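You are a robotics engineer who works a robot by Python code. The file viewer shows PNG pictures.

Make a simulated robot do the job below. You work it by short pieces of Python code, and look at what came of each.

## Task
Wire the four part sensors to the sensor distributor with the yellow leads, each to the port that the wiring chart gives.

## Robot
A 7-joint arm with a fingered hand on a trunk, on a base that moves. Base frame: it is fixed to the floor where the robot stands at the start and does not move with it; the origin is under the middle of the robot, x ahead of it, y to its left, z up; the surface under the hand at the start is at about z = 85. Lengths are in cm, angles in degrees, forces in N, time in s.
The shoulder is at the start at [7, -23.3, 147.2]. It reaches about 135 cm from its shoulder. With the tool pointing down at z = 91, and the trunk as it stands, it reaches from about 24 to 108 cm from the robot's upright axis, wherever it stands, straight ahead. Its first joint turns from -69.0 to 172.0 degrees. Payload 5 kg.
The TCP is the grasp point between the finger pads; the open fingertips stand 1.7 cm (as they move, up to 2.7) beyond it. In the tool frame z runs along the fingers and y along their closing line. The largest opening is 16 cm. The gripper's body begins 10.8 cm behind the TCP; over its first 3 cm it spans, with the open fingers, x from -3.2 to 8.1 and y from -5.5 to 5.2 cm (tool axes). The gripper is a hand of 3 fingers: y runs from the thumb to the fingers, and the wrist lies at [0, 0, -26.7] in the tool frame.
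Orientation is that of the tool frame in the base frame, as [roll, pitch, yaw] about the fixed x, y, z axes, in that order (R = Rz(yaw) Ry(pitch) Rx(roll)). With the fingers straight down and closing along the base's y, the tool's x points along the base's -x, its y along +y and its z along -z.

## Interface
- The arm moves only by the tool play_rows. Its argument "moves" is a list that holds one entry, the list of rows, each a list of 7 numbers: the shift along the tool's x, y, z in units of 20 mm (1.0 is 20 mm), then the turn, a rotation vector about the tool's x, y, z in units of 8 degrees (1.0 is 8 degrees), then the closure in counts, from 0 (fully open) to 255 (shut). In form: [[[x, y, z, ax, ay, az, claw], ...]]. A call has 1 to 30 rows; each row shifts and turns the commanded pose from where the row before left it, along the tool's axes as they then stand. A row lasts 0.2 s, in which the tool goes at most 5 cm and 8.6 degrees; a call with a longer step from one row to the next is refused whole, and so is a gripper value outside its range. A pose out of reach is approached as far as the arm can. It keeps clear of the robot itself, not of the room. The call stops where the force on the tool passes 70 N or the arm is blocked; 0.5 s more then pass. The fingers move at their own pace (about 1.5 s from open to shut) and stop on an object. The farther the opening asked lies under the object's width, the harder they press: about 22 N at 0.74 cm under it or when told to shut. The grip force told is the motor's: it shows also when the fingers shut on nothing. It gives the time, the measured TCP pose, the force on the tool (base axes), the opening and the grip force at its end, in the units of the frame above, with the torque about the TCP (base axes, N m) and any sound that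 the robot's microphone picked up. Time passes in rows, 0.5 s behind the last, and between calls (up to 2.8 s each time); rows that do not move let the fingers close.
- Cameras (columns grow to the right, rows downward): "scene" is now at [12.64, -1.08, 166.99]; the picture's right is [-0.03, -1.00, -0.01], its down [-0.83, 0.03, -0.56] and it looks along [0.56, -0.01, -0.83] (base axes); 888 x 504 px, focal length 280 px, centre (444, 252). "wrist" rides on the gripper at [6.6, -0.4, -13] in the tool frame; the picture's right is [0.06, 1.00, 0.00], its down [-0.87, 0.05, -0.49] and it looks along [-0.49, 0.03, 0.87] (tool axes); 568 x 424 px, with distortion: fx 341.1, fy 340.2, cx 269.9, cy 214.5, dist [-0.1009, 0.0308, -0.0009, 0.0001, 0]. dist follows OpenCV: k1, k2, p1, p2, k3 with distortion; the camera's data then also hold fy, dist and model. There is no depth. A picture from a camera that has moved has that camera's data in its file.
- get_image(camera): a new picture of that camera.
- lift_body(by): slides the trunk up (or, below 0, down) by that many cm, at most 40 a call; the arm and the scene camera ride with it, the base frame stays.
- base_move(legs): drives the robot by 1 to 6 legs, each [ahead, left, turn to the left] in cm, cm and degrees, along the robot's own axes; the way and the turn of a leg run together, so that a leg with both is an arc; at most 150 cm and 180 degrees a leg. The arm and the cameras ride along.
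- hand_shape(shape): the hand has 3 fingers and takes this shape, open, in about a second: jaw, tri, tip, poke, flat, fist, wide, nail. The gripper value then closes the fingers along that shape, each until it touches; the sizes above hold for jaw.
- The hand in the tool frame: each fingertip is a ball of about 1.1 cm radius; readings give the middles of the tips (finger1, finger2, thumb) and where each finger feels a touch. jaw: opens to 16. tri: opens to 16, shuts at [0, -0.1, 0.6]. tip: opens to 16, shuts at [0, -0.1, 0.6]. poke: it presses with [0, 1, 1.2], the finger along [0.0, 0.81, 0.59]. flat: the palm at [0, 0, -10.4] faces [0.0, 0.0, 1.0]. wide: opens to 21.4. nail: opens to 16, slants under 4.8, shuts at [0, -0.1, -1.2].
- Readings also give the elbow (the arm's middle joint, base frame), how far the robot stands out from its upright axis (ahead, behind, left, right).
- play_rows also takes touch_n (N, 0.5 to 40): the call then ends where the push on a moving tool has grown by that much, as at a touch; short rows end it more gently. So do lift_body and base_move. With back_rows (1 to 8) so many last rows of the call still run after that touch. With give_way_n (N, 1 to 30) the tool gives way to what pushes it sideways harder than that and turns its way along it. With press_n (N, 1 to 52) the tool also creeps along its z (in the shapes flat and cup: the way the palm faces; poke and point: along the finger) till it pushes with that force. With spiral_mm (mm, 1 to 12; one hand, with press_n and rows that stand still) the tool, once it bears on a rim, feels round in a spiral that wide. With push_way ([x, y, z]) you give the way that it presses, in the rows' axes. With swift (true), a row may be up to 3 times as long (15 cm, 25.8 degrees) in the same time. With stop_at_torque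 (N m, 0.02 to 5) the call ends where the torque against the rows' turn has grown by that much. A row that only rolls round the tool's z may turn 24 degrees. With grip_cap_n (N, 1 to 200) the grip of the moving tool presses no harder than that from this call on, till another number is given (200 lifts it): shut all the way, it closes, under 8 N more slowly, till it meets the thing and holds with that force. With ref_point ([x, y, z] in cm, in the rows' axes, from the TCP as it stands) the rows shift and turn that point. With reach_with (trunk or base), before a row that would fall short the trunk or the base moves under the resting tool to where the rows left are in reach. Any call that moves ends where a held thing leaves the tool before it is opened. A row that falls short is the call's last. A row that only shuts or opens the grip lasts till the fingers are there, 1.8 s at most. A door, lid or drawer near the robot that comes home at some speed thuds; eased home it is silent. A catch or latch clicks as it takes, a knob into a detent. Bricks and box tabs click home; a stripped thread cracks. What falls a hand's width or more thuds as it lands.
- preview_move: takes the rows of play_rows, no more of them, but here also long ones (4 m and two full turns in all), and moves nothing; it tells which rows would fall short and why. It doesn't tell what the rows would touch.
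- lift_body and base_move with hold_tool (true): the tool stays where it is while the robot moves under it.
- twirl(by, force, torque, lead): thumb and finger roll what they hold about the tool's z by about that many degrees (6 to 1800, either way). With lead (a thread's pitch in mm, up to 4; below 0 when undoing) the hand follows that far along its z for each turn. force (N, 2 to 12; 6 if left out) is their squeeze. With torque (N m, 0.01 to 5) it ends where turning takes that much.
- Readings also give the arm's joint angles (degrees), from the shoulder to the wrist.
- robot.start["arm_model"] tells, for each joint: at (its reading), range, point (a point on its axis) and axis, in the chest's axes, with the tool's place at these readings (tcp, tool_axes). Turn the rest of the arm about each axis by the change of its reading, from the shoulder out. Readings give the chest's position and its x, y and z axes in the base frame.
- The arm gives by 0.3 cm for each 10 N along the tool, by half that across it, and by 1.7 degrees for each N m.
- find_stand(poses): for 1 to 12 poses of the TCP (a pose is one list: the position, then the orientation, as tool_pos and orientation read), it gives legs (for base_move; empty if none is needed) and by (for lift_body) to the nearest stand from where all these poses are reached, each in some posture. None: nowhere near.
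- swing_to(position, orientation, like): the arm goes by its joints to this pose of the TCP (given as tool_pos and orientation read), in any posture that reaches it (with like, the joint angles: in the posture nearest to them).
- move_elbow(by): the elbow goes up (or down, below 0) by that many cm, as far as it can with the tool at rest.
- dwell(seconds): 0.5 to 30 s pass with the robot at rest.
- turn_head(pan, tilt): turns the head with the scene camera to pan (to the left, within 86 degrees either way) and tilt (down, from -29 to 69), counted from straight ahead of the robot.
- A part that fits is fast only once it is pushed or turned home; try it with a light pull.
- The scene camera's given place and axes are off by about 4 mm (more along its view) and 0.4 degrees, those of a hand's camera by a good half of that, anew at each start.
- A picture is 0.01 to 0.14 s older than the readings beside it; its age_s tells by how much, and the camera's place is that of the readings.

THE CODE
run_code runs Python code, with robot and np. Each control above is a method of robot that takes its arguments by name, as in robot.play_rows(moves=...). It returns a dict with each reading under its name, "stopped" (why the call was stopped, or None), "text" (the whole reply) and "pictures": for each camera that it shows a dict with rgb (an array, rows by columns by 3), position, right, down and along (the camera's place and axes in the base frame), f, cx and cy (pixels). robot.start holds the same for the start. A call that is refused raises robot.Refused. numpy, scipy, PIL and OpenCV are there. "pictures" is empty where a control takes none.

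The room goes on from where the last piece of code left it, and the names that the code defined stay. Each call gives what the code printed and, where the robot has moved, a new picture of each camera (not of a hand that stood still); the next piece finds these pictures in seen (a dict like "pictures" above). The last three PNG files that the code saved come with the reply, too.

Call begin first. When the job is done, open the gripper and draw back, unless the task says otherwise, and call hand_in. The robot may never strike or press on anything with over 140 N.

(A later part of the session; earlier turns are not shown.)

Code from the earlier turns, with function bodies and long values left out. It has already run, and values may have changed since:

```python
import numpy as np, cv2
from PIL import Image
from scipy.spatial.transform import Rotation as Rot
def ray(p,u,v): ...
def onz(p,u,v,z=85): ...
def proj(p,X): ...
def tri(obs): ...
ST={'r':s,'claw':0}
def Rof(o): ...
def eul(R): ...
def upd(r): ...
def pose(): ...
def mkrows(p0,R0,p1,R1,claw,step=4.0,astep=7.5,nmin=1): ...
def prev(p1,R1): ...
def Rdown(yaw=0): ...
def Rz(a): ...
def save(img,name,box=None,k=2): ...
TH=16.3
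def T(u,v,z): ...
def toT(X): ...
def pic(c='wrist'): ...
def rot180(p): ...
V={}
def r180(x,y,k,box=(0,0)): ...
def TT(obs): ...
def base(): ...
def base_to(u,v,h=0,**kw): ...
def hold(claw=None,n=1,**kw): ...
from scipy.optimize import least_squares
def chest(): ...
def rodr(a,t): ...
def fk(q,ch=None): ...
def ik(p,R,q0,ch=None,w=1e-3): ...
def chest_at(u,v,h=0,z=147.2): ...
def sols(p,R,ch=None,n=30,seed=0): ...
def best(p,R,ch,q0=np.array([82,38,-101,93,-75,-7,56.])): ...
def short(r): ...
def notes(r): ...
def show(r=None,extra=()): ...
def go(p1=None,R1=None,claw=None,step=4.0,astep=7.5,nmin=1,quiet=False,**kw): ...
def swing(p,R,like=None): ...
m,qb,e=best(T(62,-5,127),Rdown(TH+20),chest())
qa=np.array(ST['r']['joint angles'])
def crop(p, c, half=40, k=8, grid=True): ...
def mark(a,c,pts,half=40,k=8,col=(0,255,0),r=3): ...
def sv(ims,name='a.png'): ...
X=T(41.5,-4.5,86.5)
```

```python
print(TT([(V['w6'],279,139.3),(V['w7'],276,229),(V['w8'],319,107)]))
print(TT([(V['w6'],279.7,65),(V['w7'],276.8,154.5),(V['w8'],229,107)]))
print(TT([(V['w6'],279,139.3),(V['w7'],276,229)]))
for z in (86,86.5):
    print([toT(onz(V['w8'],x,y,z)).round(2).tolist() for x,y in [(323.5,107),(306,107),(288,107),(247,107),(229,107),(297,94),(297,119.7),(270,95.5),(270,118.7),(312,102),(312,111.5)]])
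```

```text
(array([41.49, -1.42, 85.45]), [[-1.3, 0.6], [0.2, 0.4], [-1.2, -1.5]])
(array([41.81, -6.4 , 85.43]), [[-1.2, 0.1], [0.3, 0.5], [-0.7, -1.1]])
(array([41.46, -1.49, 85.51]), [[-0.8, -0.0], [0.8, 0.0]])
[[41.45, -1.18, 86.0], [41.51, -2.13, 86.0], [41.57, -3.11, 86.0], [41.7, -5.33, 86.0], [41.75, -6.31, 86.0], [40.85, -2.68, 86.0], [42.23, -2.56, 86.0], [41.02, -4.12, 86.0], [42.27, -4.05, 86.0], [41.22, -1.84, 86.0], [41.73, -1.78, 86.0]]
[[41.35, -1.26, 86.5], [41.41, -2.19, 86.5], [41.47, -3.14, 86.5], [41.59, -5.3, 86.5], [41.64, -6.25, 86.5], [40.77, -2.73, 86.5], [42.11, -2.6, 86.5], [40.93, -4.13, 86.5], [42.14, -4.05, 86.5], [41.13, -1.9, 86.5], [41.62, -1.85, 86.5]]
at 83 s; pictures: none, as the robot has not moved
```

```python
def Rt(yaw=0,pitch=0,roll=0):
    # yaw from table axes; pitch>0 swings the fingers toward tool -x (camera looks more level); roll about tool x
    return Rdown(TH+yaw)@Rot.from_euler('y',-pitch,degrees=True).as_matrix()@Rot.from_euler('x',roll,degrees=True).as_matrix()
r=go(T(55,0,104),Rt(0),claw=100)
print(prev(T(66,-5,102),Rt(-80,25)))
r=go(T(66,-5,104),Rt(-80,25)); V['w9']=pic()
save(rot180(V['w9']),'a.png',k=2.5)
```

```text
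t 84.7 T [ 55.08   0.01 104.13] ori [-179.7   -0.1  179.9] F [-1.2 -0.6 -0.8] M [ 0.03  0.01 -0.04] open 9.54 gf 0.0 q [91, 38, -111, 120, -72, -9, 80] elb [ 47. -39. 154.]
every row is in reach
fingertips at the last pose, as now bent (base frame): [[69.4, 17.5, 100.7], [70.6, 15.0, 102.0], [59.4, 11.0, 101.4]]
t 87.6 T [ 65.86  -4.87 103.94] ori [179.9  24.7 100.2] F [-0.3  0.7 -0.2] M [-0.03  0.01  0.  ] open 9.54 gf 0.0 q [100, 19, -128, 104, -78, -6, 163] elb [ 54. -23. 162.]
at 88 s; pictures: scene, wrist, a.png
```

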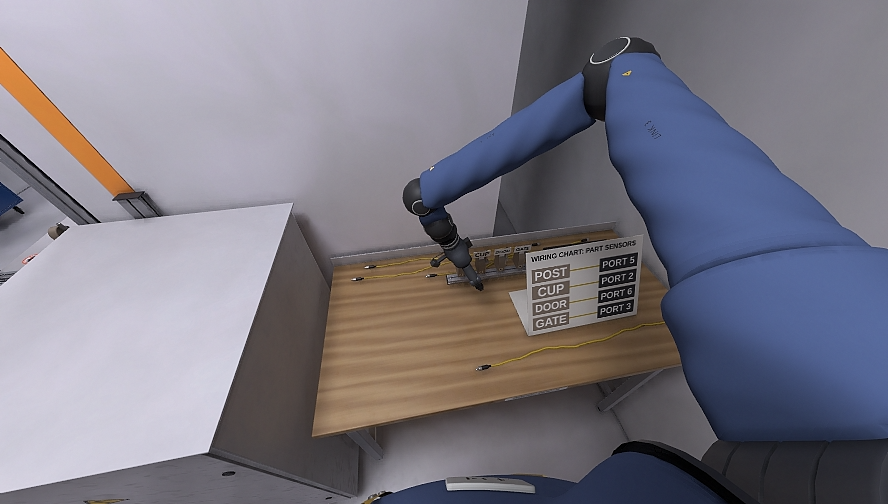

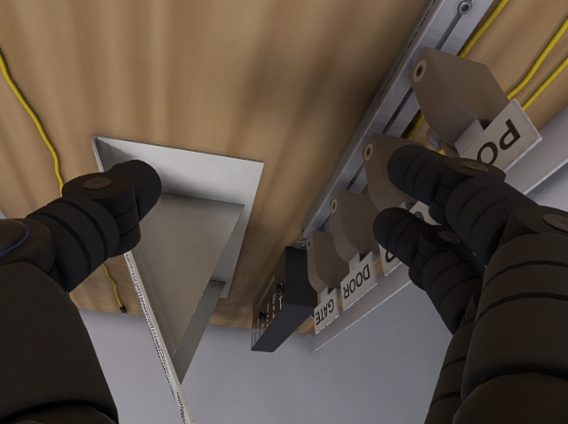

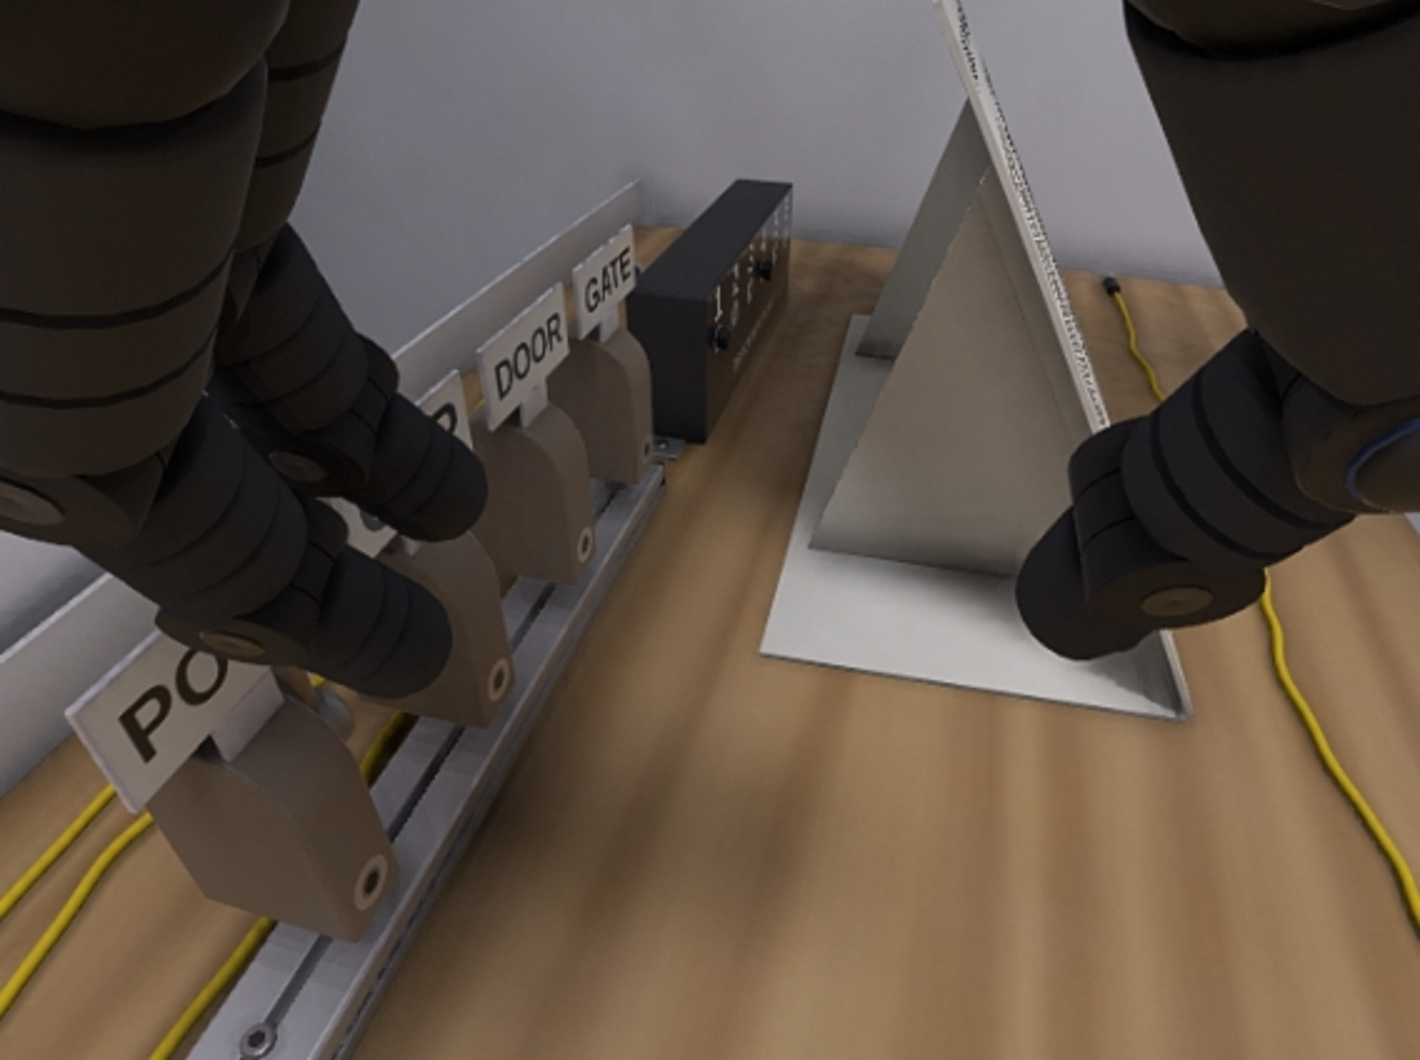

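```python
r=go(T(60,-3,103),Rt(0,25),claw=60); V['a1']=pic()
r=go(T(66,-6,92),Rt(0,45)); V['a2']=pic()
r=go(T(68,-9,92),Rt(-20,40)); V['a3']=pic()
r=go(T(68,-9,95),Rt(0,0)); V['a4']=pic()
save(np.hstack([rot180(V['a1']),rot180(V['a2'])]),'a.png',k=1.4)
save(np.hstack([rot180(V['a3']),rot180(V['a4'])]),'b.png',k=1.4)
```

```text
t 91.0 T [ 60.02  -3.06 103.  ] ori [-179.8   25.3 -180. ] F [ 0.   0.  -1.3] M [-0.01 -0.02  0.02] open 12.05 gf 0.0 q [97, 39, -125, 127, -58, -38, 81] elb [ 46. -41. 157.]
t 92.9 T [65.97 -5.86 91.82] ori [-179.8   44.6 -179.7] F [ 0.3 -0.2  0. ] M [-0.04  0.04  0.02] open 12.05 gf 0.1 q [79, 45, -129, 117, -9, -63, 33] elb [ 41. -45. 144.]
t 93.9 T [67.96 -8.96 92.06] ori [179.1  40.  159.5] F [-0.3 -0.5 -0.1] M [0.04 0.04 0.  ] open 12.05 gf 0.0 q [65, 44, -100, 111, -61, -66, 77] elb [ 40. -44. 135.]
t 95.6 T [68.17 -9.09 94.93] ori [-179.6   -0.1  179.7] F [-0.8 -0.8  0.4] M [-0.02 -0.02  0.05] open 12.05 gf 0.0 q [78, 41, -99, 96, -74, -12, 55] elb [ 44. -42. 144.]
at 96 s; pictures: scene, wrist, a.png, b.png
```

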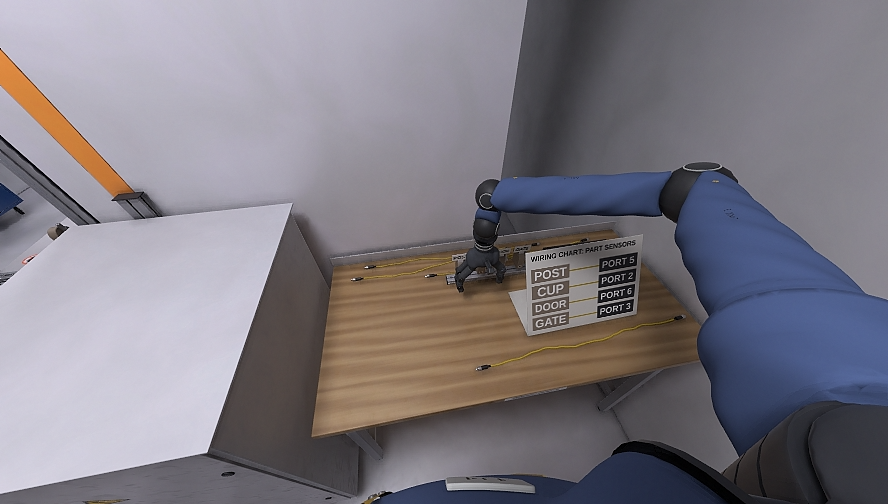

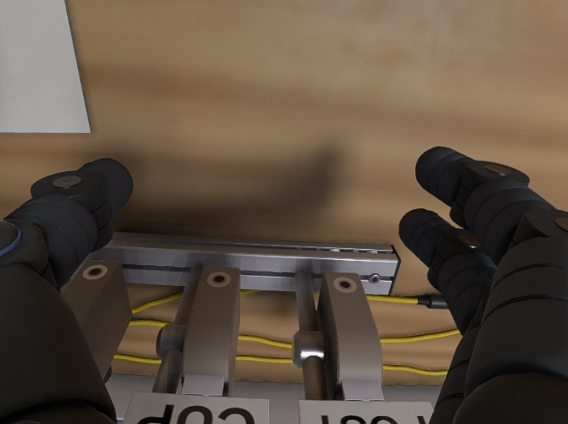

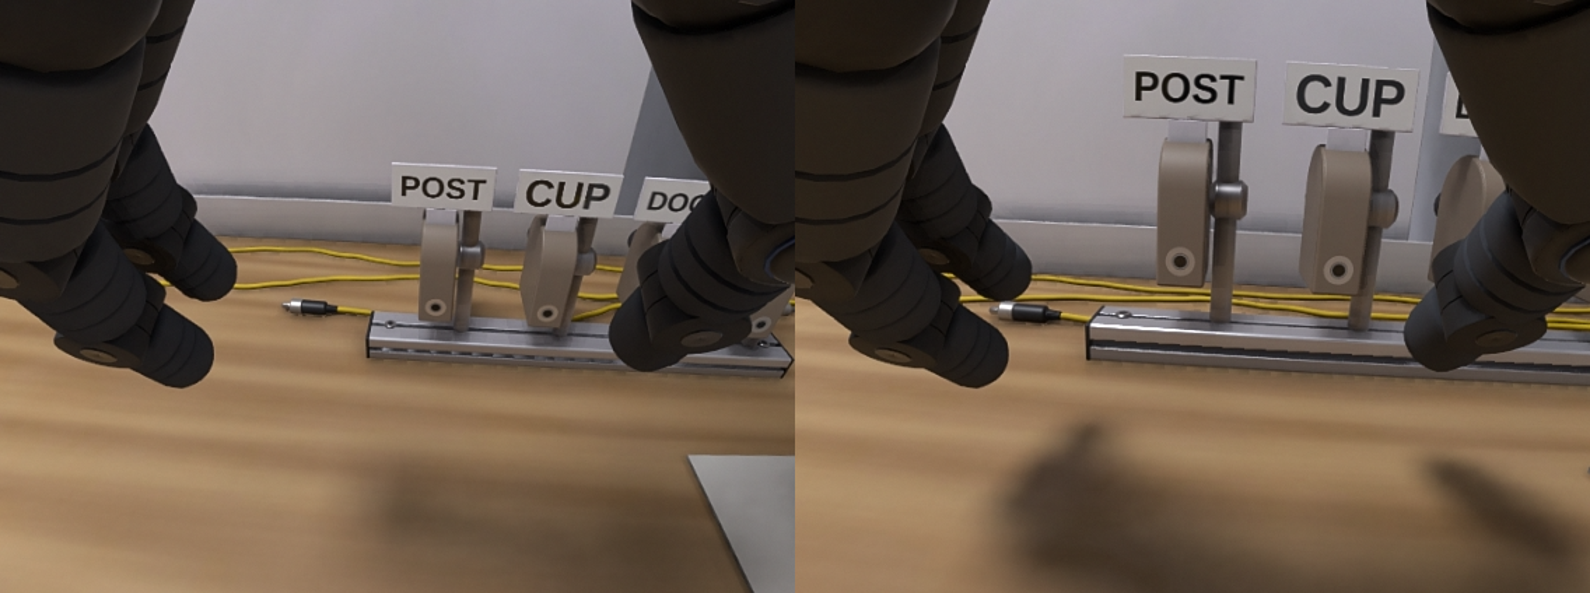

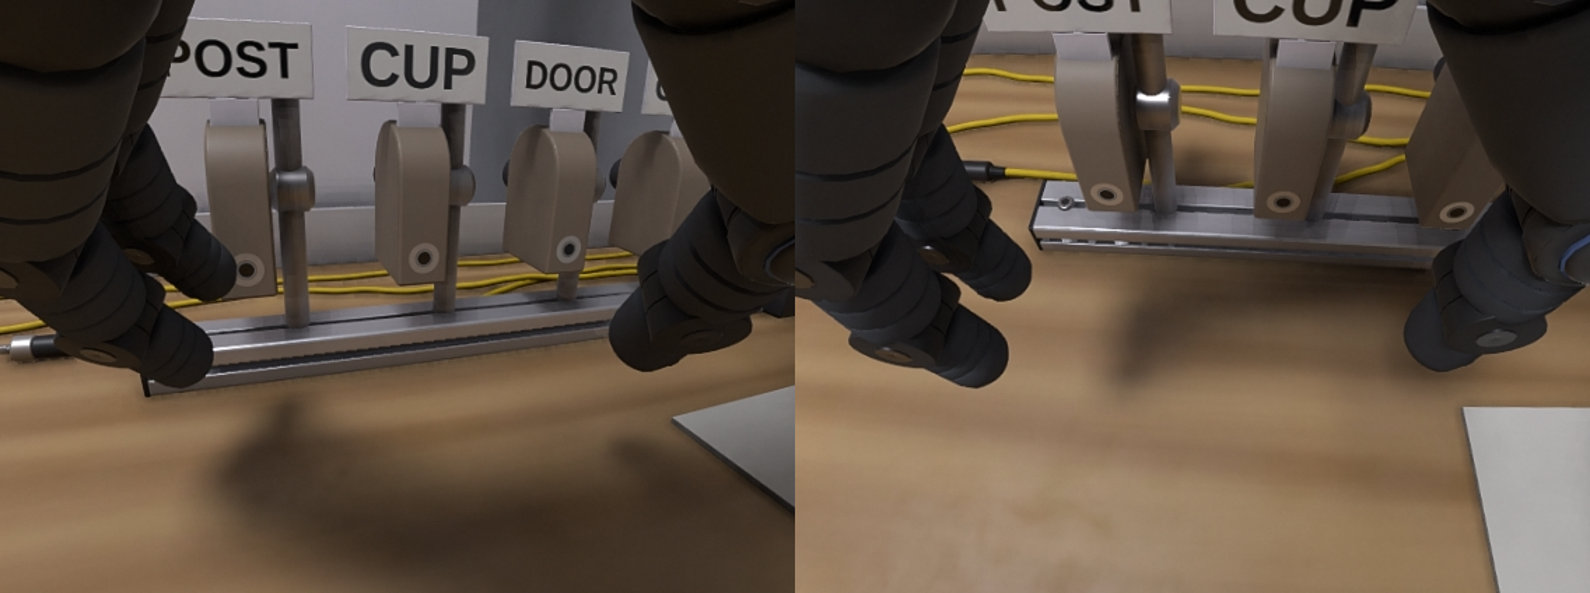

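```python
r=go(T(60,-3,104),Rt(0))
r=go(T(50,0,125),Rt(90),claw=232)
r=upd(robot.turn_head(pan=-15,tilt=28))
p=pic('scene');V['h1']=p;P,R=pose();V['h1p']=(P,R)
c=proj(p,P+R@[2,0,-12])[0]
a=crop(p,c,(70,90),5)
pts=[P+R@[x,0,z] for x in (-4,0,4,8,12) for z in (0,-5,-10,-15,-20,-25,-30)]
mark(a,c,proj(p,pts),(70,90),5)
r=go(T(50,0,125),Rt(-15))
p=pic('scene');V['h2']=p;P,R=pose();V['h2p']=(P,R)
c=proj(p,P+R@[0,0,-12])[0]
b=crop(p,c,(70,90),5)
pts=[P+R@[0,y,z] for y in (-8,-4,0,4,8) for z in (0,-5,-10,-15,-20,-25,-30)]
mark(b,c,proj(p,pts),(70,90),5)
sv([a,b])
```

```text
t 97.3 T [ 59.86  -3.02 104.1 ] ori [-179.6    0.1 -179.9] F [ 0.5 -0.3 -0.1] M [-0.03  0.01 -0.02] open 12.05 gf 0.0 q [91, 40, -109, 114, -73, -7, 73] elb [ 46. -41. 153.]
t 100.3 T [ 49.96   0.06 125.02] ori [179.9   0.5 -90.4] F [ 0.2  0.5 -0.7] M [-0.01  0.   -0.03] open 1.52 gf 0.1 q [119, 38, -116, 133, -70, 11, 2] elb [ 42. -40. 175.]
t 105.3 T [ 49.98  -0.04 124.92] ori [-179.8   -0.   165.2] F [-0.9 -0.2  0.5] M [0.   0.   0.02] open 1.52 gf 0.0 q [117, 38, -114, 133, -71, 11, 107] elb [ 43. -39. 174.]
at 105 s; pictures: scene, wrist, a.png
```

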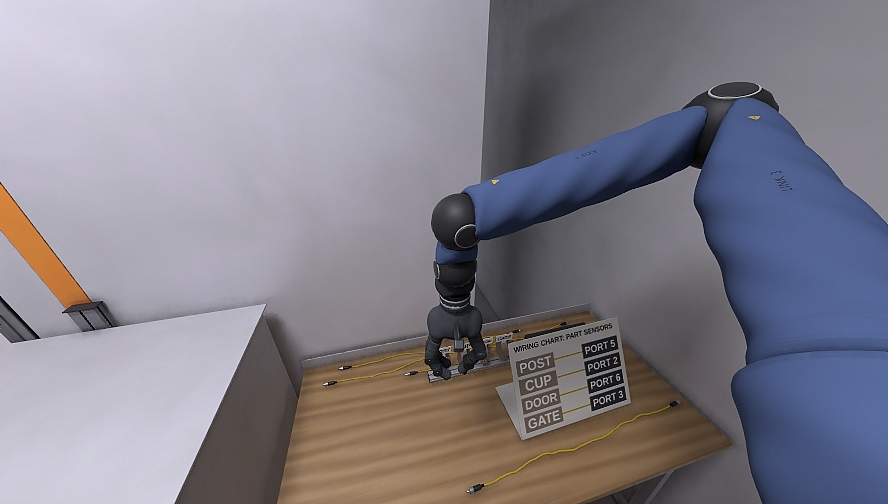

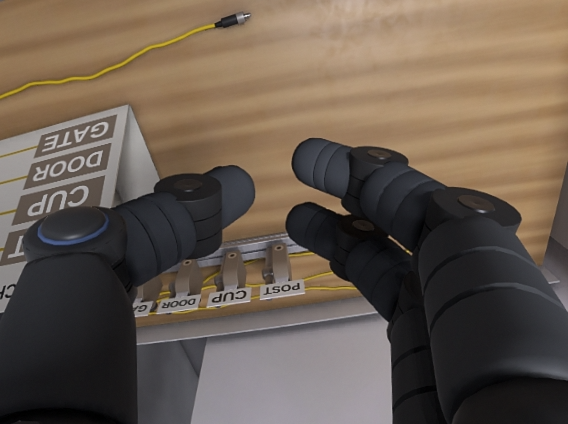

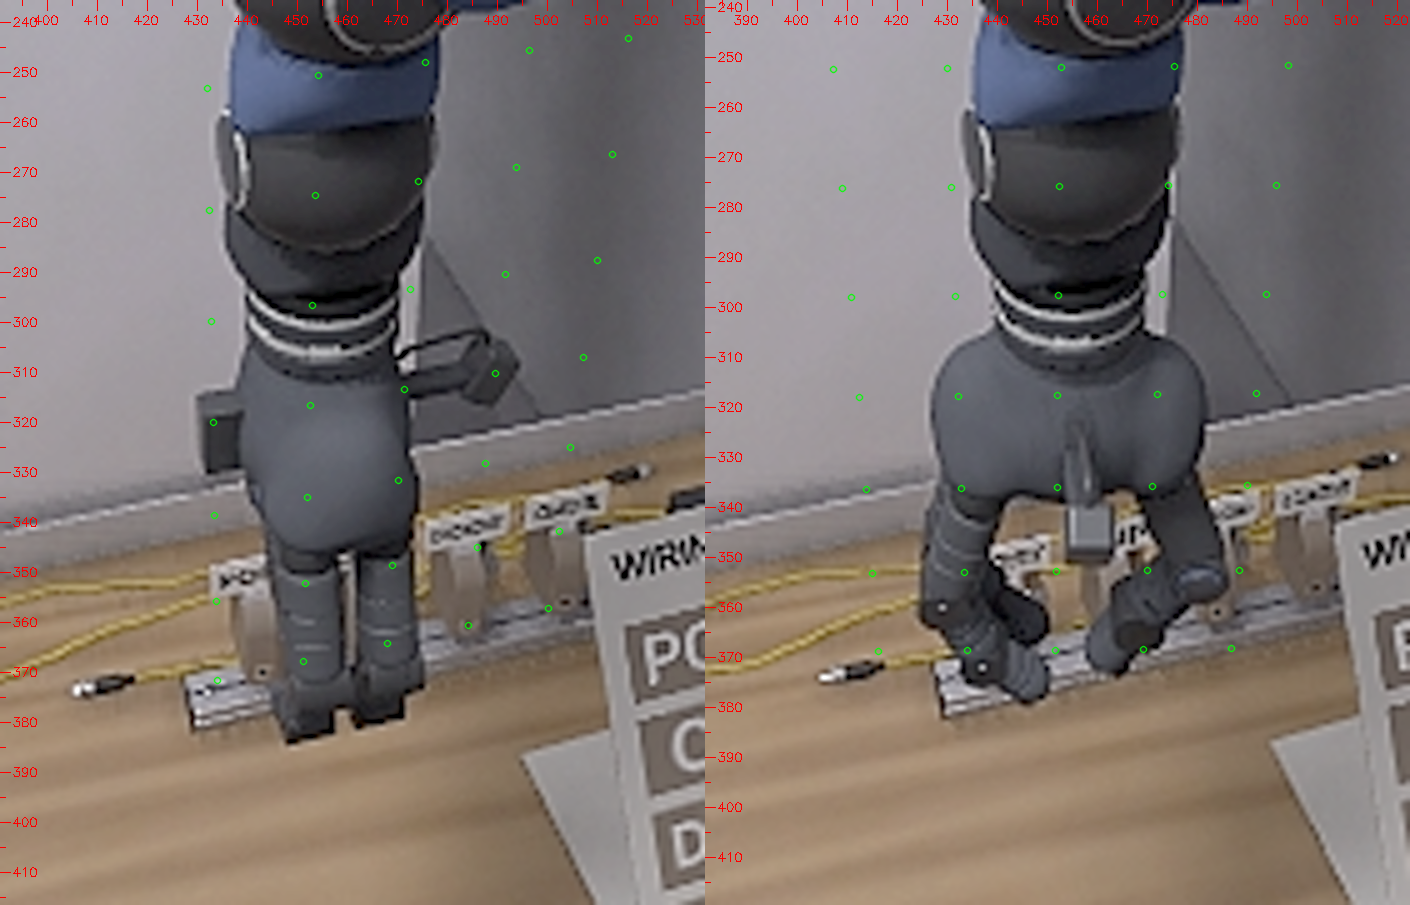

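```python
from scipy import ndimage as ndi
def hole(p,c,rad=12):
    g=cv2.cvtColor(p['rgb'],cv2.COLOR_RGB2GRAY).astype(np.float32)
    cx,cy=int(round(c[0])),int(round(c[1]))
    if cx<rad+8 or cy<rad+8 or cx>g.shape[1]-rad-9 or cy>g.shape[0]-rad-9: return None
    R=rad+8;w=g[cy-R:cy+R+1,cx-R:cx+R+1]
    sc=cv2.GaussianBlur(w,(0,0),5)-cv2.GaussianBlur(w,(0,0),1.8)
    yy,xx=np.mgrid[-R:R+1,-R:R+1];sc[np.hypot(xx,yy)>rad]=-1e9
    j,i=np.unravel_index(sc.argmax(),sc.shape)
    k=6;W=cv2.resize(w,None,fx=k,fy=k,interpolation=cv2.INTER_CUBIC)
    lo=w[max(j-1,0):j+2,max(i-1,0):i+2].min();hi=np.percentile(w[max(j-7,0):j+8,max(i-7,0):i+8],85)
    lab,n=ndi.label(W<(lo+hi)/2);l=lab[j*k+k//2,i*k+k//2]
    if l==0: return None
    m=lab==l
    if m.sum()/k/k>200: return None
    y,x=ndi.center_of_mass(m)
    return np.array([cx-R+(x+.5)/k-.5,cy-R+(y+.5)/k-.5])
S0={'POST':T(74.7,-4.6,91.8),'CUP':T(74.7,-12.4,91.8),'DOOR':T(74.7,-20.2,91.8),'GATE':T(74.7,-28,91.8)}
OBS={}
ims=[]
for n,views in dict(POST=['a1','a2','a3','a4','w9','w4'],CUP=['a1','a2','a3','a4','w9','w4'],DOOR=['a3','a4','w9'],GATE=['a1','w9']).items():
    row=[]
    for v in views:
        c=proj(V[v],S0[n])[0];h=hole(V[v],c)
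        a=crop(V[v],c,20,5,False)
        if h is not None: OBS.setdefault(n,[]).append((v,h));mark(a,c,[h],20,5)
        row.append(a)
    while len(row)<6: row.append(0*row[0])
    ims.append(np.hstack(row))
    if len(OBS.get(n,[]))>1: print(n,TT([(V[v],*h) for v,h in OBS[n]]))
Image.fromarray(np.vstack(ims)).save('a.png')
```

```text
POST (array([75.89, -3.87, 91.17]), [[-0.1, 0.5], [0.3, -0.5], [0.5, 0.1], [0.9, 1.3], [-0.9, -1.0]])
CUP (array([ 75.85, -11.92,  91.21]), [[-0.2, 0.4], [0.4, -0.3], [0.5, 0.3], [1.4, 1.1], [-1.1, -1.1]])
DOOR (array([ 74.97, -19.82,  92.33]), [[-7.1, 11.9], [-7.5, 1.1], [3.0, -12.7]])
at 105 s; pictures: a.png
```

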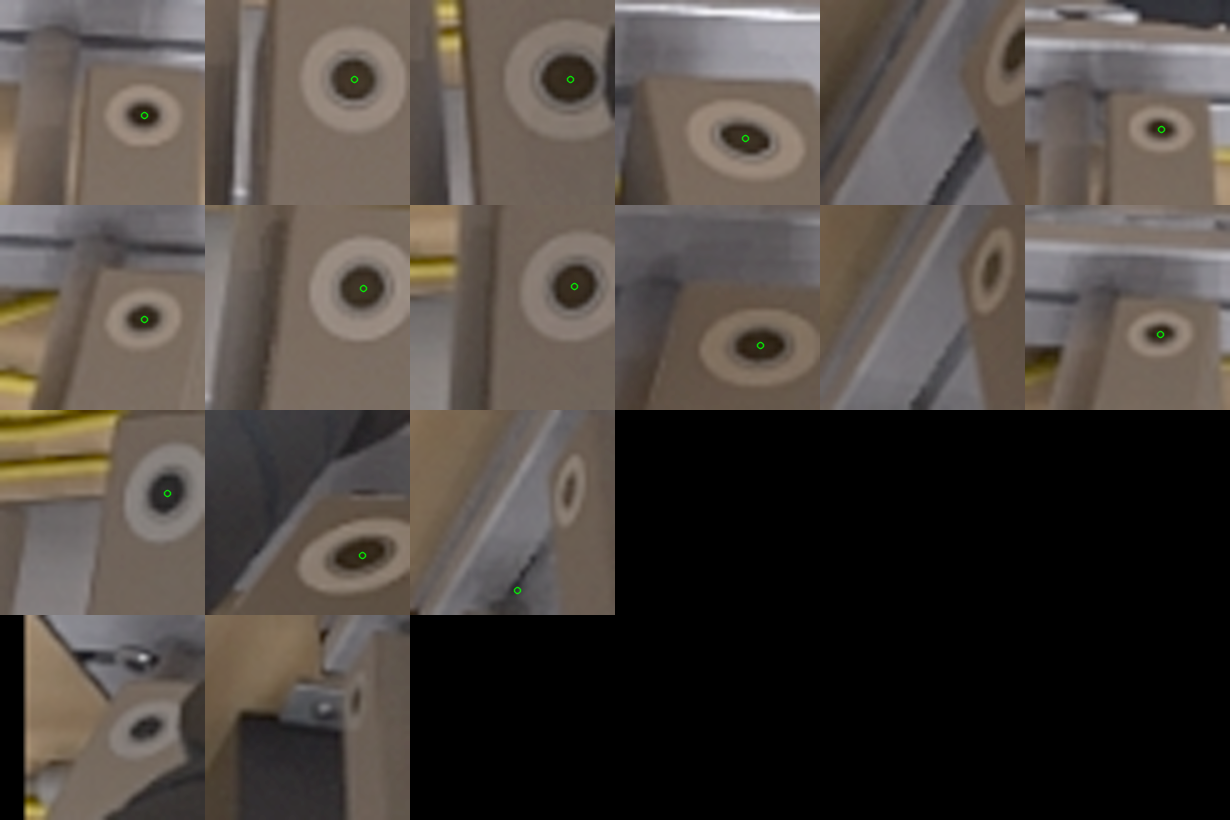

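```python
S0={'POST':T(75.9,-3.9,91.2),'CUP':T(75.9,-11.9,91.2),'DOOR':T(75.9,-19.9,91.2),'GATE':T(75.9,-27.9,91.2)}
r=upd(robot.turn_head(pan=-12,tilt=48))
r=go(T(62,-3,104),Rt(0),claw=90,quiet=True)
for n,(pp,R) in dict(a5=(T(67,-4,94),Rt(-45,20)),a6=(T(70,-6,93),Rt(0,10)),a7=(T(67,-9,95),Rt(35,10)),a8=(T(66,-3,96),Rt(0,15,20)),a9=(T(66,-8,96),Rt(0,15,-20)),a10=(T(69,-12,92),Rt(0,0)),a11=(T(62,-4,91),Rt(0,35))).items():
    r=go(pp,R,quiet=True); hold(n=2); V[n]=pic()
r=go(T(62,-3,100),Rt(0))
def detect(S,views,rad=6,name='a.png'):
    rows=[]
    for n in S:
        row=[]
        for v in views:
            c=proj(V[v],S[n])[0]
            ok=10<c[0]<558 and 10<c[1]<414
            h=hole(V[v],c,rad) if ok else None
            a=crop(V[v],c,15,3,False) if ok else np.zeros((93,93,3),np.uint8)
            if h is not None: DET[(n,v)]=h;mark(a,c,[h],15,3,r=2)
            cv2.putText(a,v,(2,12),0,0.4,(255,0,0),1)
            row.append(a)
        rows.append(np.hstack(row))
    Image.fromarray(np.vstack(rows)).save(name)
DET={}
VS=['a%d'%i for i in range(1,12)]+['w9','w4']
detect(S0,VS)
```

```text
t 126.1 T [ 61.83  -2.64 100.06] ori [180.   -0.1 179.7] F [ 1.1 -0.2  0.2] M [ 0.03 -0.03  0.02] open 10.29 gf 0.0 q [93, 38, -115, 110, -68, -6, 72] elb [ 48. -39. 153.]
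at 126 s; pictures: scene, wrist, a.png
```

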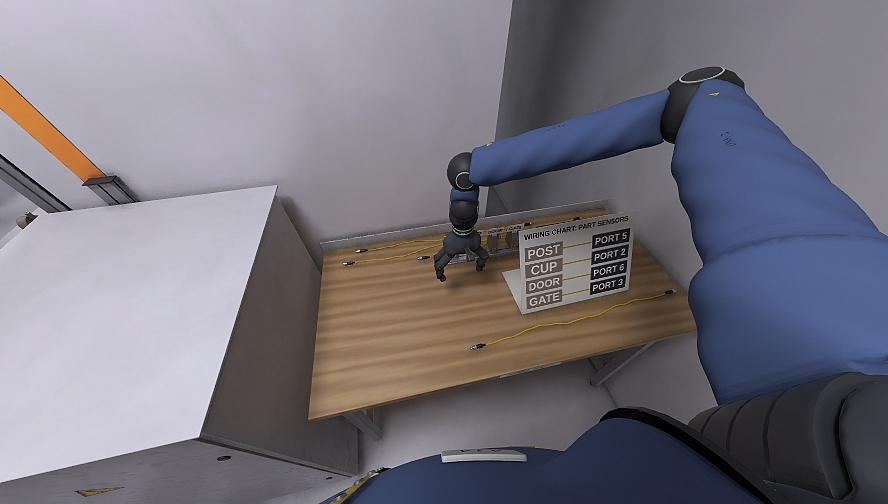

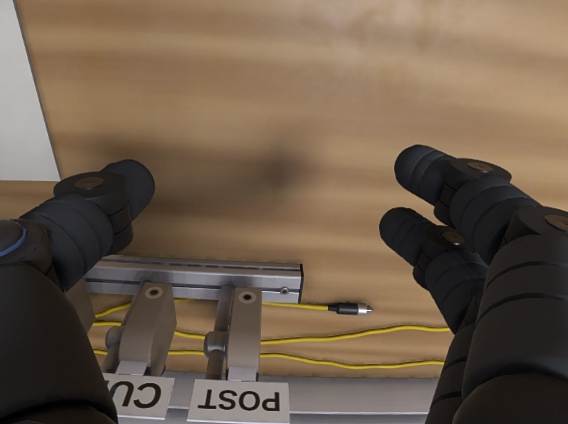

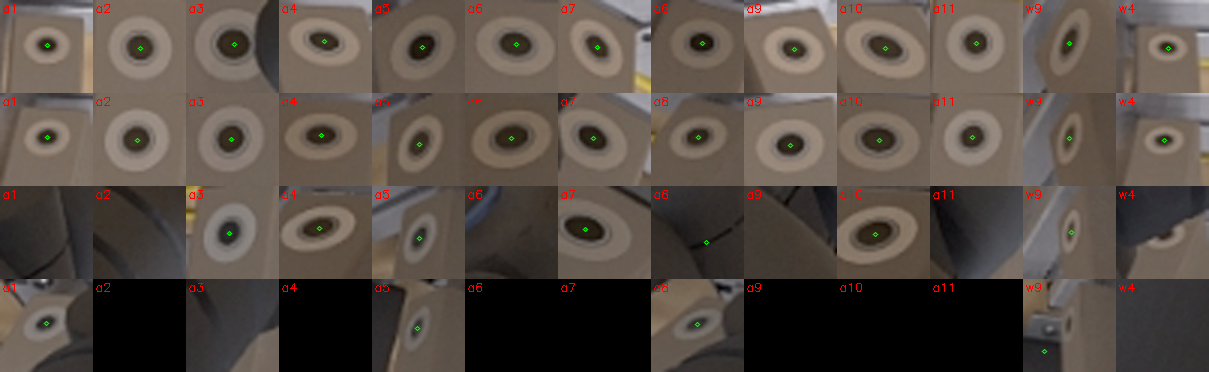

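```python
for k in [('DOOR','a8'),('GATE','w9')]: DET.pop(k,None)
DET[('tip','w6')]=np.array([279,139.3]);DET[('tip','w7')]=np.array([276,229.]);DET[('tip','w8')]=np.array([319,107.])
DET[('boot','w6')]=np.array([279.7,65]);DET[('boot','w7')]=np.array([276.8,154.5]);DET[('boot','w8')]=np.array([229,107.])
def corr(p,x):
    C=np.array([p['right'],p['down'],p['along']]).T
    U,_,Vt=np.linalg.svd(C);C=U@Vt
    q=dict(p);q['position']=np.array(p['position'])+C@x[:3]
    C2=C@Rot.from_rotvec(np.radians(x[3:6])).as_matrix()
    q['right'],q['down'],q['along']=C2.T;return q
names=['POST','CUP','DOOR','GATE','tip','boot']
X0=np.array([S0[n] for n in names[:4]]+[T(41.5,-1.4,85.5),T(41.8,-6.4,85.5)])
keys=[k for k in DET if k[1]!='w4']
def res(x):
    X=x[6:].reshape(-1,3);o=[]
    for n,v in keys: o+=list(proj(corr(V[v],x[:6]),X[names.index(n)])[0]-DET[(n,v)])
    return np.r_[o,x[:3]/0.3*0.7,x[3:6]/0.3*0.7]
o=least_squares(res,np.r_[np.zeros(6),X0.ravel()])
HE=o.x[:6];print(HE,np.std(o.fun),np.sqrt(np.diag(np.linalg.inv(o.jac.T@o.jac)))[:9]*np.std(o.fun))
for n,X in zip(names,o.x[6:].reshape(-1,3)): print(n,toT(X))
for k,e in zip(keys,o.fun[:-6].reshape(-1,2)): print(k,e.round(1),end='; ')
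```

```text
[-0.06 -0.02 -0.02 -0.25 -0.05  0.23] 0.7754161126993342 [0.06 0.07 0.07 0.14 0.15 0.15 0.04 0.04 0.06]
POST [75.98 -3.98 91.24]
CUP [ 75.99 -12.08  91.22]
DOOR [ 75.98 -20.21  91.23]
GATE [ 75.73 -27.88  91.37]
tip [41.57 -1.44 85.66]
boot [41.86 -6.39 85.62]
('POST', 'a1') [-0.3  0.3]; ('POST', 'a2') [-0.1 -0.6]; ('POST', 'a3') [-0.   0.2]; ('POST', 'a4') [0.7 1.5]; ('POST', 'a5') [-0.5 -0.7]; ('POST', 'a6') [-0.9  0.6]; ('POST', 'a7') [ 1.9 -0.7]; ('POST', 'a8') [-1.1  0.6]; ('POST', 'a9') [-0.5 -1.5]; ('POST', 'a10') [ 0.  -0.8]; ('POST', 'a11') [0.6 0.2]; ('POST', 'w9') [1.4 0.9]; ('CUP', 'a1') [-0.6  0.4]; ('CUP', 'a2') [-0.1 -0.7]; ('CUP', 'a3') [ 0.3 -0.1]; ('CUP', 'a4') [0.6 1.7]; ('CUP', 'a5') [-0.2 -1. ]; ('CUP', 'a6') [-0.9  0.6]; ('CUP', 'a7') [ 2.  -0.5]; ('CUP', 'a8') [-1.1  0.6]; ('CUP', 'a9') [-1.1 -0.9]; ('CUP', 'a10') [-0.  -0.5]; ('CUP', 'a11') [0.4 0.3]; ('CUP', 'w9') [0.7 0.9]; ('DOOR', 'a3') [-0.2  0.1]; ('DOOR', 'a4') [-0.5  1.8]; ('DOOR', 'a5') [-0.1 -1. ]; ('DOOR', 'a7') [ 1.5 -0.4]; ('DOOR', 'a10') [-0.8 -0.4]; ('DOOR', 'w9') [0.3 0.8]; ('GATE', 'a1') [0.2 0.5]; ('GATE', 'a5') [ 0.  -1.2]; ('GATE', 'a8') [-0.7  0.4]; ('tip', 'w6') [-1.4 -0.1]; ('tip', 'w7') [0.5 0.5]; ('tip', 'w8') [-0.3 -0.7]; ('boot', 'w6') [-1.3 -0.8]; ('boot', 'w7') [0.6 0.6]; ('boot', 'w8') [ 0.1 -0.5];
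at 126 s; pictures: none, as the robot has not moved
```

```python
def pic(c='wrist'):
    r=robot.get_image(camera=c);p=r['pictures'][c]
    if c=='wrist':
        p=corr(p,HE)
    p=dict(p);p['pose']=pose();p['tips']=np.array(ST['r']['fingertips']);return p
for k in list(V):
    if isinstance(V[k],dict) and 'dist' in V[k] and V[k].get('dist') is not None and not V[k].get('c'):
        V[k]=corr(V[k],HE);V[k]['c']=1
SK={'POST':T(75.98,-3.98,91.23),'CUP':T(75.98,-12.08,91.23),'DOOR':T(75.98,-20.2,91.23),'GATE':T(75.98,-28.3,91.23)}
ims=[]
for v in ['a2','a4','a7','a10','w9']:
    c=DET[('POST',v)];a=crop(V[v],c,18,8,False)
    off=c-proj(V[v],SK['POST'])[0]
    for rr in (0.275,0.7):
        pts=[SK['POST']+T(0,rr*np.cos(t),rr*np.sin(t)) for t in np.linspace(0,6.283,17)]
        mark(a,c,proj(V[v],pts)+off,18,8,r=1)
    ims.append(a)
sv(ims)
w9=V['w9']
f=lambda x,y:r180(x,y,2.5)
print('foot corners',toT(onz(w9,*f(762,652),85.3)),toT(onz(w9,*f(1187,715),85.3)),toT(onz(w9,*f(852,315),85.3)))
g=toT(onz(w9,*f(810,546),85.3));print('gusset',g,toT(onz(w9,*f(856,353),85.3)))
def onv(p,x,y,v):
    o,d=ray(p,x,y);o=toT(o);d=toT(d);return o+d*(v-o[1])/d[1]
def onu(p,x,y,u):
    o,d=ray(p,x,y);o=toT(o);d=toT(d);return o+d*(u-o[0])/d[0]
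print('gusset top',onv(w9,*f(992,165),g[1]))
v0=toT(onz(w9,*f(762,652),85.3))[1]
print('chart back edge',[onv(w9,*f(x,y),v0) for x,y in [(936,3),(1000,170),(1100,425),(1180,705)]])
print('dist',[onu(w9,*f(x,y),76) for x,y in [(708,298),(793,184),(705,441),(722,338),(764,270)]])
```

```text
foot corners [ 68.41 -21.69  85.3 ] [ 49.4  -22.38  85.3 ] [ 69.61 -63.92  85.3 ]
gusset [ 67.63 -30.27  85.3 ] [ 68.31 -56.06  85.3 ]
gusset top [ 61.66 -30.27 105.5 ]
chart back edge [array([ 64.34, -21.69, 111.53]), array([ 61.8 , -21.69, 107.1 ]), array([ 56.87, -21.69,  98.99]), array([ 50.2 , -21.69,  86.47])]
dist [array([ 76.  , -40.15,  94.7 ]), array([ 76.  , -67.57,  95.01]), array([ 76.  , -39.47,  85.36]), array([ 76.  , -43.61,  90.74]), array([ 76.  , -56.49,  91.05])]
at 126 s; pictures: a.png
```

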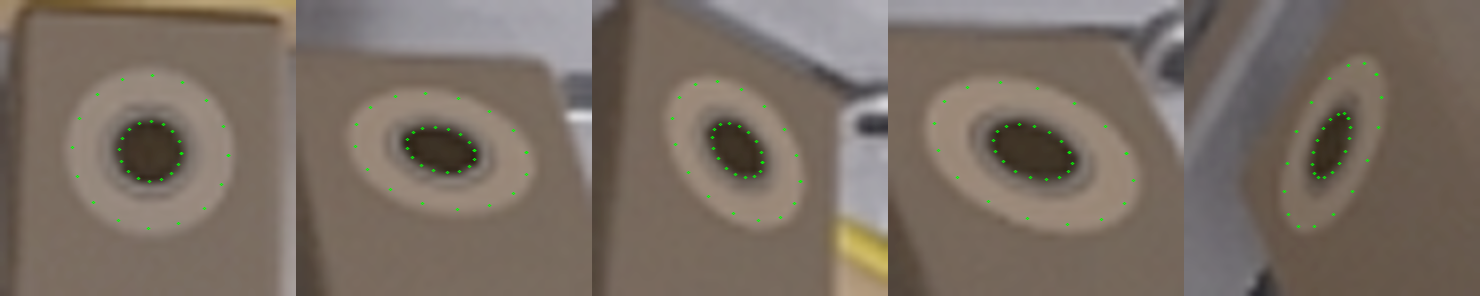

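```python
r=hold(232);p=pic();P,R=p['pose']
def toolcam(p):
    P,R=p['pose'];q=dict(p);q['position']=R.T@(p['position']-P)
    for k in('right','down','along'): q[k]=R.T@p[k]
    return q
TC=toolcam(p);print({k:TC[k] for k in('position','right','down','along')},r['fingertips'])
def onax(p,x,y,ax,val):
    o,d=ray(p,x,y);return o+d*(val-o[ax])/d[ax]
for n,x,y,xx in [('f1 dj',378,154,2.75),('f1 dj edge',408,157,2.75),('f1 mj',476,204,2.9),('th dj',186,184,1.35),('th dj edge',220,186,1.35),('th mj',72,228,1.7),('f2 dj',358,225,-0.25)]:
    print(n,onax(TC,x,y,0,xx))
a=crop(p,(290,200),(150,100),5)
for t in p['tips']:
    d=t-TC['position'];d/=np.linalg.norm(d);e1=np.cross(d,[0,0,1]);e1/=np.linalg.norm(e1);e2=np.cross(d,e1)
    mark(a,(290,200),proj(TC,[t+1.1*(e1*np.cos(w)+e2*np.sin(w)) for w in np.linspace(0,6.28,25)]),(150,100),5,r=2)
sv([a])
```

```text
{'position': array([  6.54,  -0.52, -12.9 ]), 'right': array([ 0.06,  1.  , -0.  ]), 'down': array([-0.87,  0.05, -0.5 ]), 'along': array([-0.5 ,  0.03,  0.87])} [[1.49, 1.65, 0.6], [-1.5, 1.76, 0.55], [0.07, -1.92, 0.51]]
f1 dj [ 2.75  3.5  -1.6 ]
f1 dj edge [ 2.75  4.56 -1.7 ]
f1 mj [ 2.9   4.97 -5.46]
th dj [ 1.35 -3.19 -1.93]
th dj edge [ 1.35 -1.98 -1.95]
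th mj [ 1.7  -5.37 -5.65]
f2 dj [-0.25  3.36 -1.5 ]
at 128 s; pictures: scene, wrist, a.png
```

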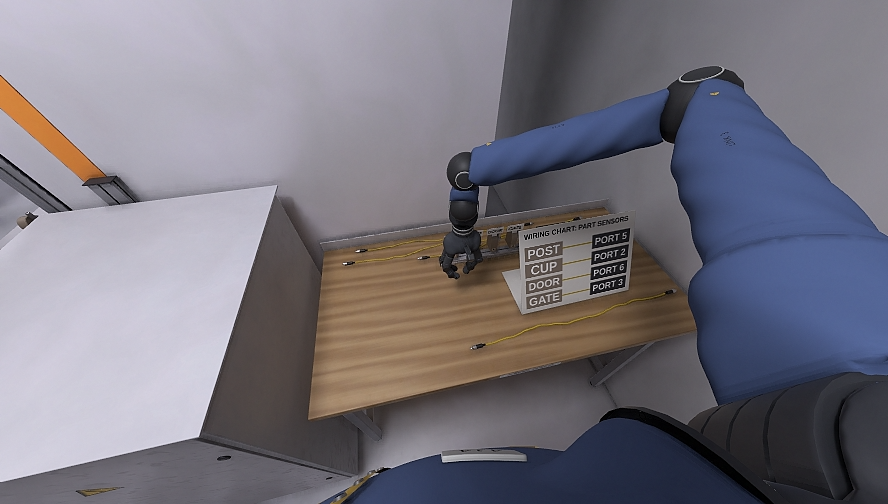

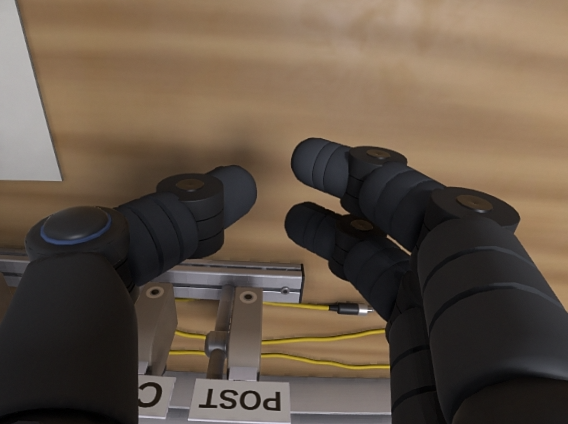

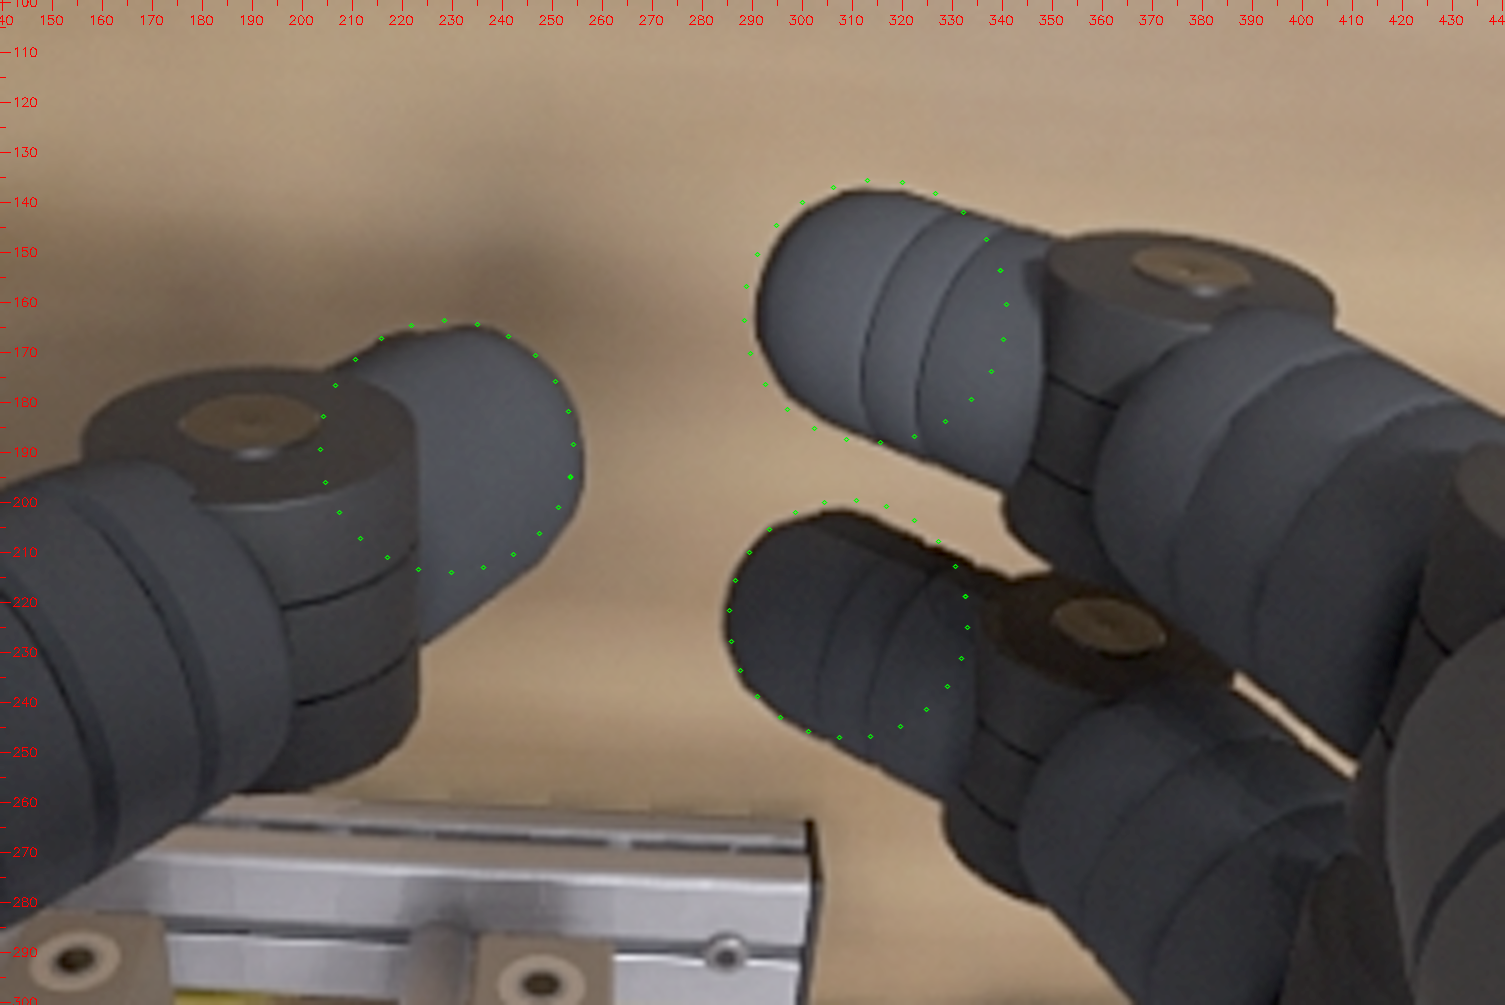

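```python
def fine(p1,R1=None,tol=0.05,n=3,**kw):
    for i in range(n):
        r=go(p1,R1,quiet=True,**kw)
        P,R=pose()
        ea=0 if R1 is None else np.degrees(np.linalg.norm(Rot.from_matrix(R.T@R1).as_rotvec()))
        if r['stopped'] or short(r) or (np.linalg.norm(P-p1)<tol and ea<0.3): break
    return r
a=np.array([-0.0585,0.998,0]);cf=np.array([41.61,-2.17,85.65])
g=cf-2.6*a;Rg=Rt(93.4)
go(T(g[0],g[1],96),Rg,claw=205)
fine(T(g[0],g[1],88.5),Rg);show()
r=go(T(g[0],g[1],86),Rg,step=0.15,touch_n=2);print(r['fingertips'])
```

```text
t 131.4 T [41.81 -4.85 95.92] ori [-179.6    0.1  -86.5] F [ 0.  -0.2 -0.1] M [ 0.02 -0.02  0.  ] open 3.18 gf 0.0 q [92, 41, -127, 132, -61, -22, -9] elb [ 45. -42. 152.]
t 133.4 T [41.8  -4.53 88.54] ori [179.5  -0.1 -86.5] F [ 1.  -0.1  0.3] M [ 0.04 -0.01  0.01] open 3.18 gf 0.1 q [83, 40, -125, 126, -59, -26, -14] elb [ 45. -42. 145.]
t 136.4 T [41.58 -4.79 86.87] ori [-179.8    0.2  -86.5] F [-0.9 -0.6  1.1] M [-0.03 -0.02  0.02] open 3.19 gf 0.0 q [81, 41, -125, 124, -58, -28, -16] elb [ 44. -42. 144.] touch: [-, [-1.12, 2.51, 1.9], -] stopped in row 12: the force on the tool changed by as much as was asked; the commanded pose now lies on the row's line, as far along as the tool got
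[[1.52, 2.58, 0.62], [-1.48, 2.62, 0.59], [-0.02, -2.77, 0.54]]
at 136 s; pictures: scene, wrist
```

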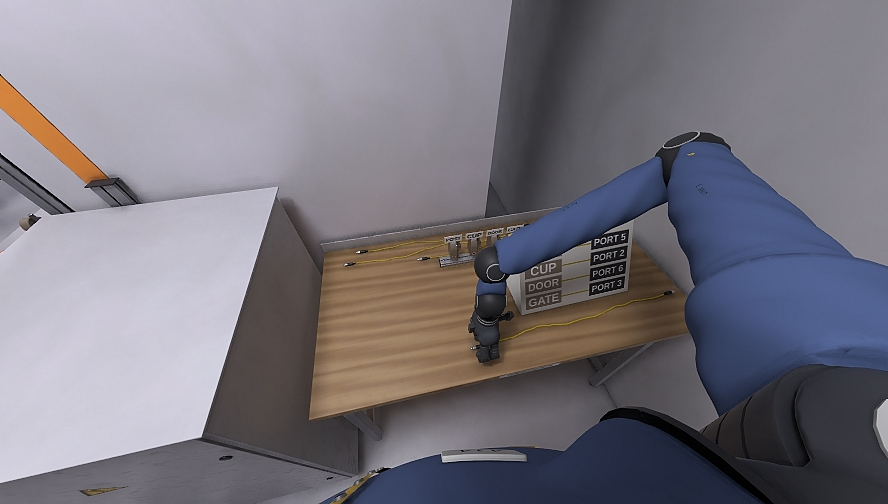

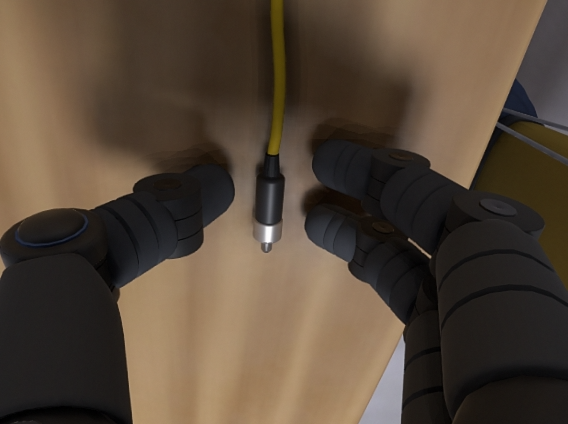

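```python
def rel(dT,n=1,claw=None,**kw):
    P,R=pose()
    if claw is not None: ST['claw']=claw
    d=R.T@T(*dT)/n/2
    return upd(robot.play_rows(moves=[[[*d.tolist(),0,0,0,ST['claw']]]*n],**kw))
rel([0,0,0.06]);r=hold(n=3);show()
r=hold(n=3);show()
p=pic();tc=toolcam(p)
print([onax(tc,x,y,2,1.25) for x,y in [(266.5,249),(273,154)]])
r=hold(255,grip_cap_n=10);show(r,['fingertips'])
r=hold(n=3);show(r,['fingertips'])
p=pic();sv([crop(p,(270,200),(80,70),6)])
```

```text
t 137.8 T [41.64 -4.59 87.05] ori [-179.8    0.2  -86.5] F [-0.2  0.3 -0.5] M [-0.02  0.03  0.02] open 3.19 gf 0.1 q [81, 41, -125, 125, -58, -28, -16] elb [ 44. -42. 144.] mean force: [-0.09, 0.07, -0.01]
t 138.5 T [41.64 -4.6  87.05] ori [-179.8    0.2  -86.5] F [ 0.3 -0.6  0. ] M [-0.01 -0.04 -0.01] open 3.19 gf 0.0 q [81, 41, -125, 125, -58, -28, -16] elb [ 44. -42. 144.] mean force: [-0.3, 0.06, 0.25]
[array([-3.21,  0.07,  1.25]), array([1.8 , 0.07, 1.25])]
t 140.0 T [41.67 -4.59 87.05] ori [-179.8    0.2  -86.5] F [-0.6 -0.2 -0.4] M [0.01 0.02 0.03] open 0.48 gf 5.2 q [81, 41, -125, 124, -58, -28, -16] elb [ 44. -42. 144.] mean force: [0.11, -0.4, 0.28] touch: [[1.55, 0.43, 1.07], [-1.61, 0.48, 0.91], [-0.08, -0.6, 1.02]]
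fingertips [[1.44, 1.2, 0.64], [-1.56, 1.39, 0.61], [0.01, -1.4, 0.48]]
t 141.3 T [41.67 -4.58 87.07] ori [-179.8    0.2  -86.5] F [-0.  -1.5  0.9] M [0.02 0.02 0.  ] open 0.46 gf 5.3 q [81, 41, -125, 125, -58, -28, -16] elb [ 44. -42. 144.] mean force: [0.44, -0.16, 0.9] touch: [[1.45, 0.37, 1.09], [-1.61, 0.53, 1.07], [-0.06, -0.48, 1.02]]
fingertips [[1.44, 1.2, 0.64], [-1.56, 1.39, 0.61], [0.01, -1.4, 0.48]]
at 142 s; pictures: scene, wrist, a.png
```

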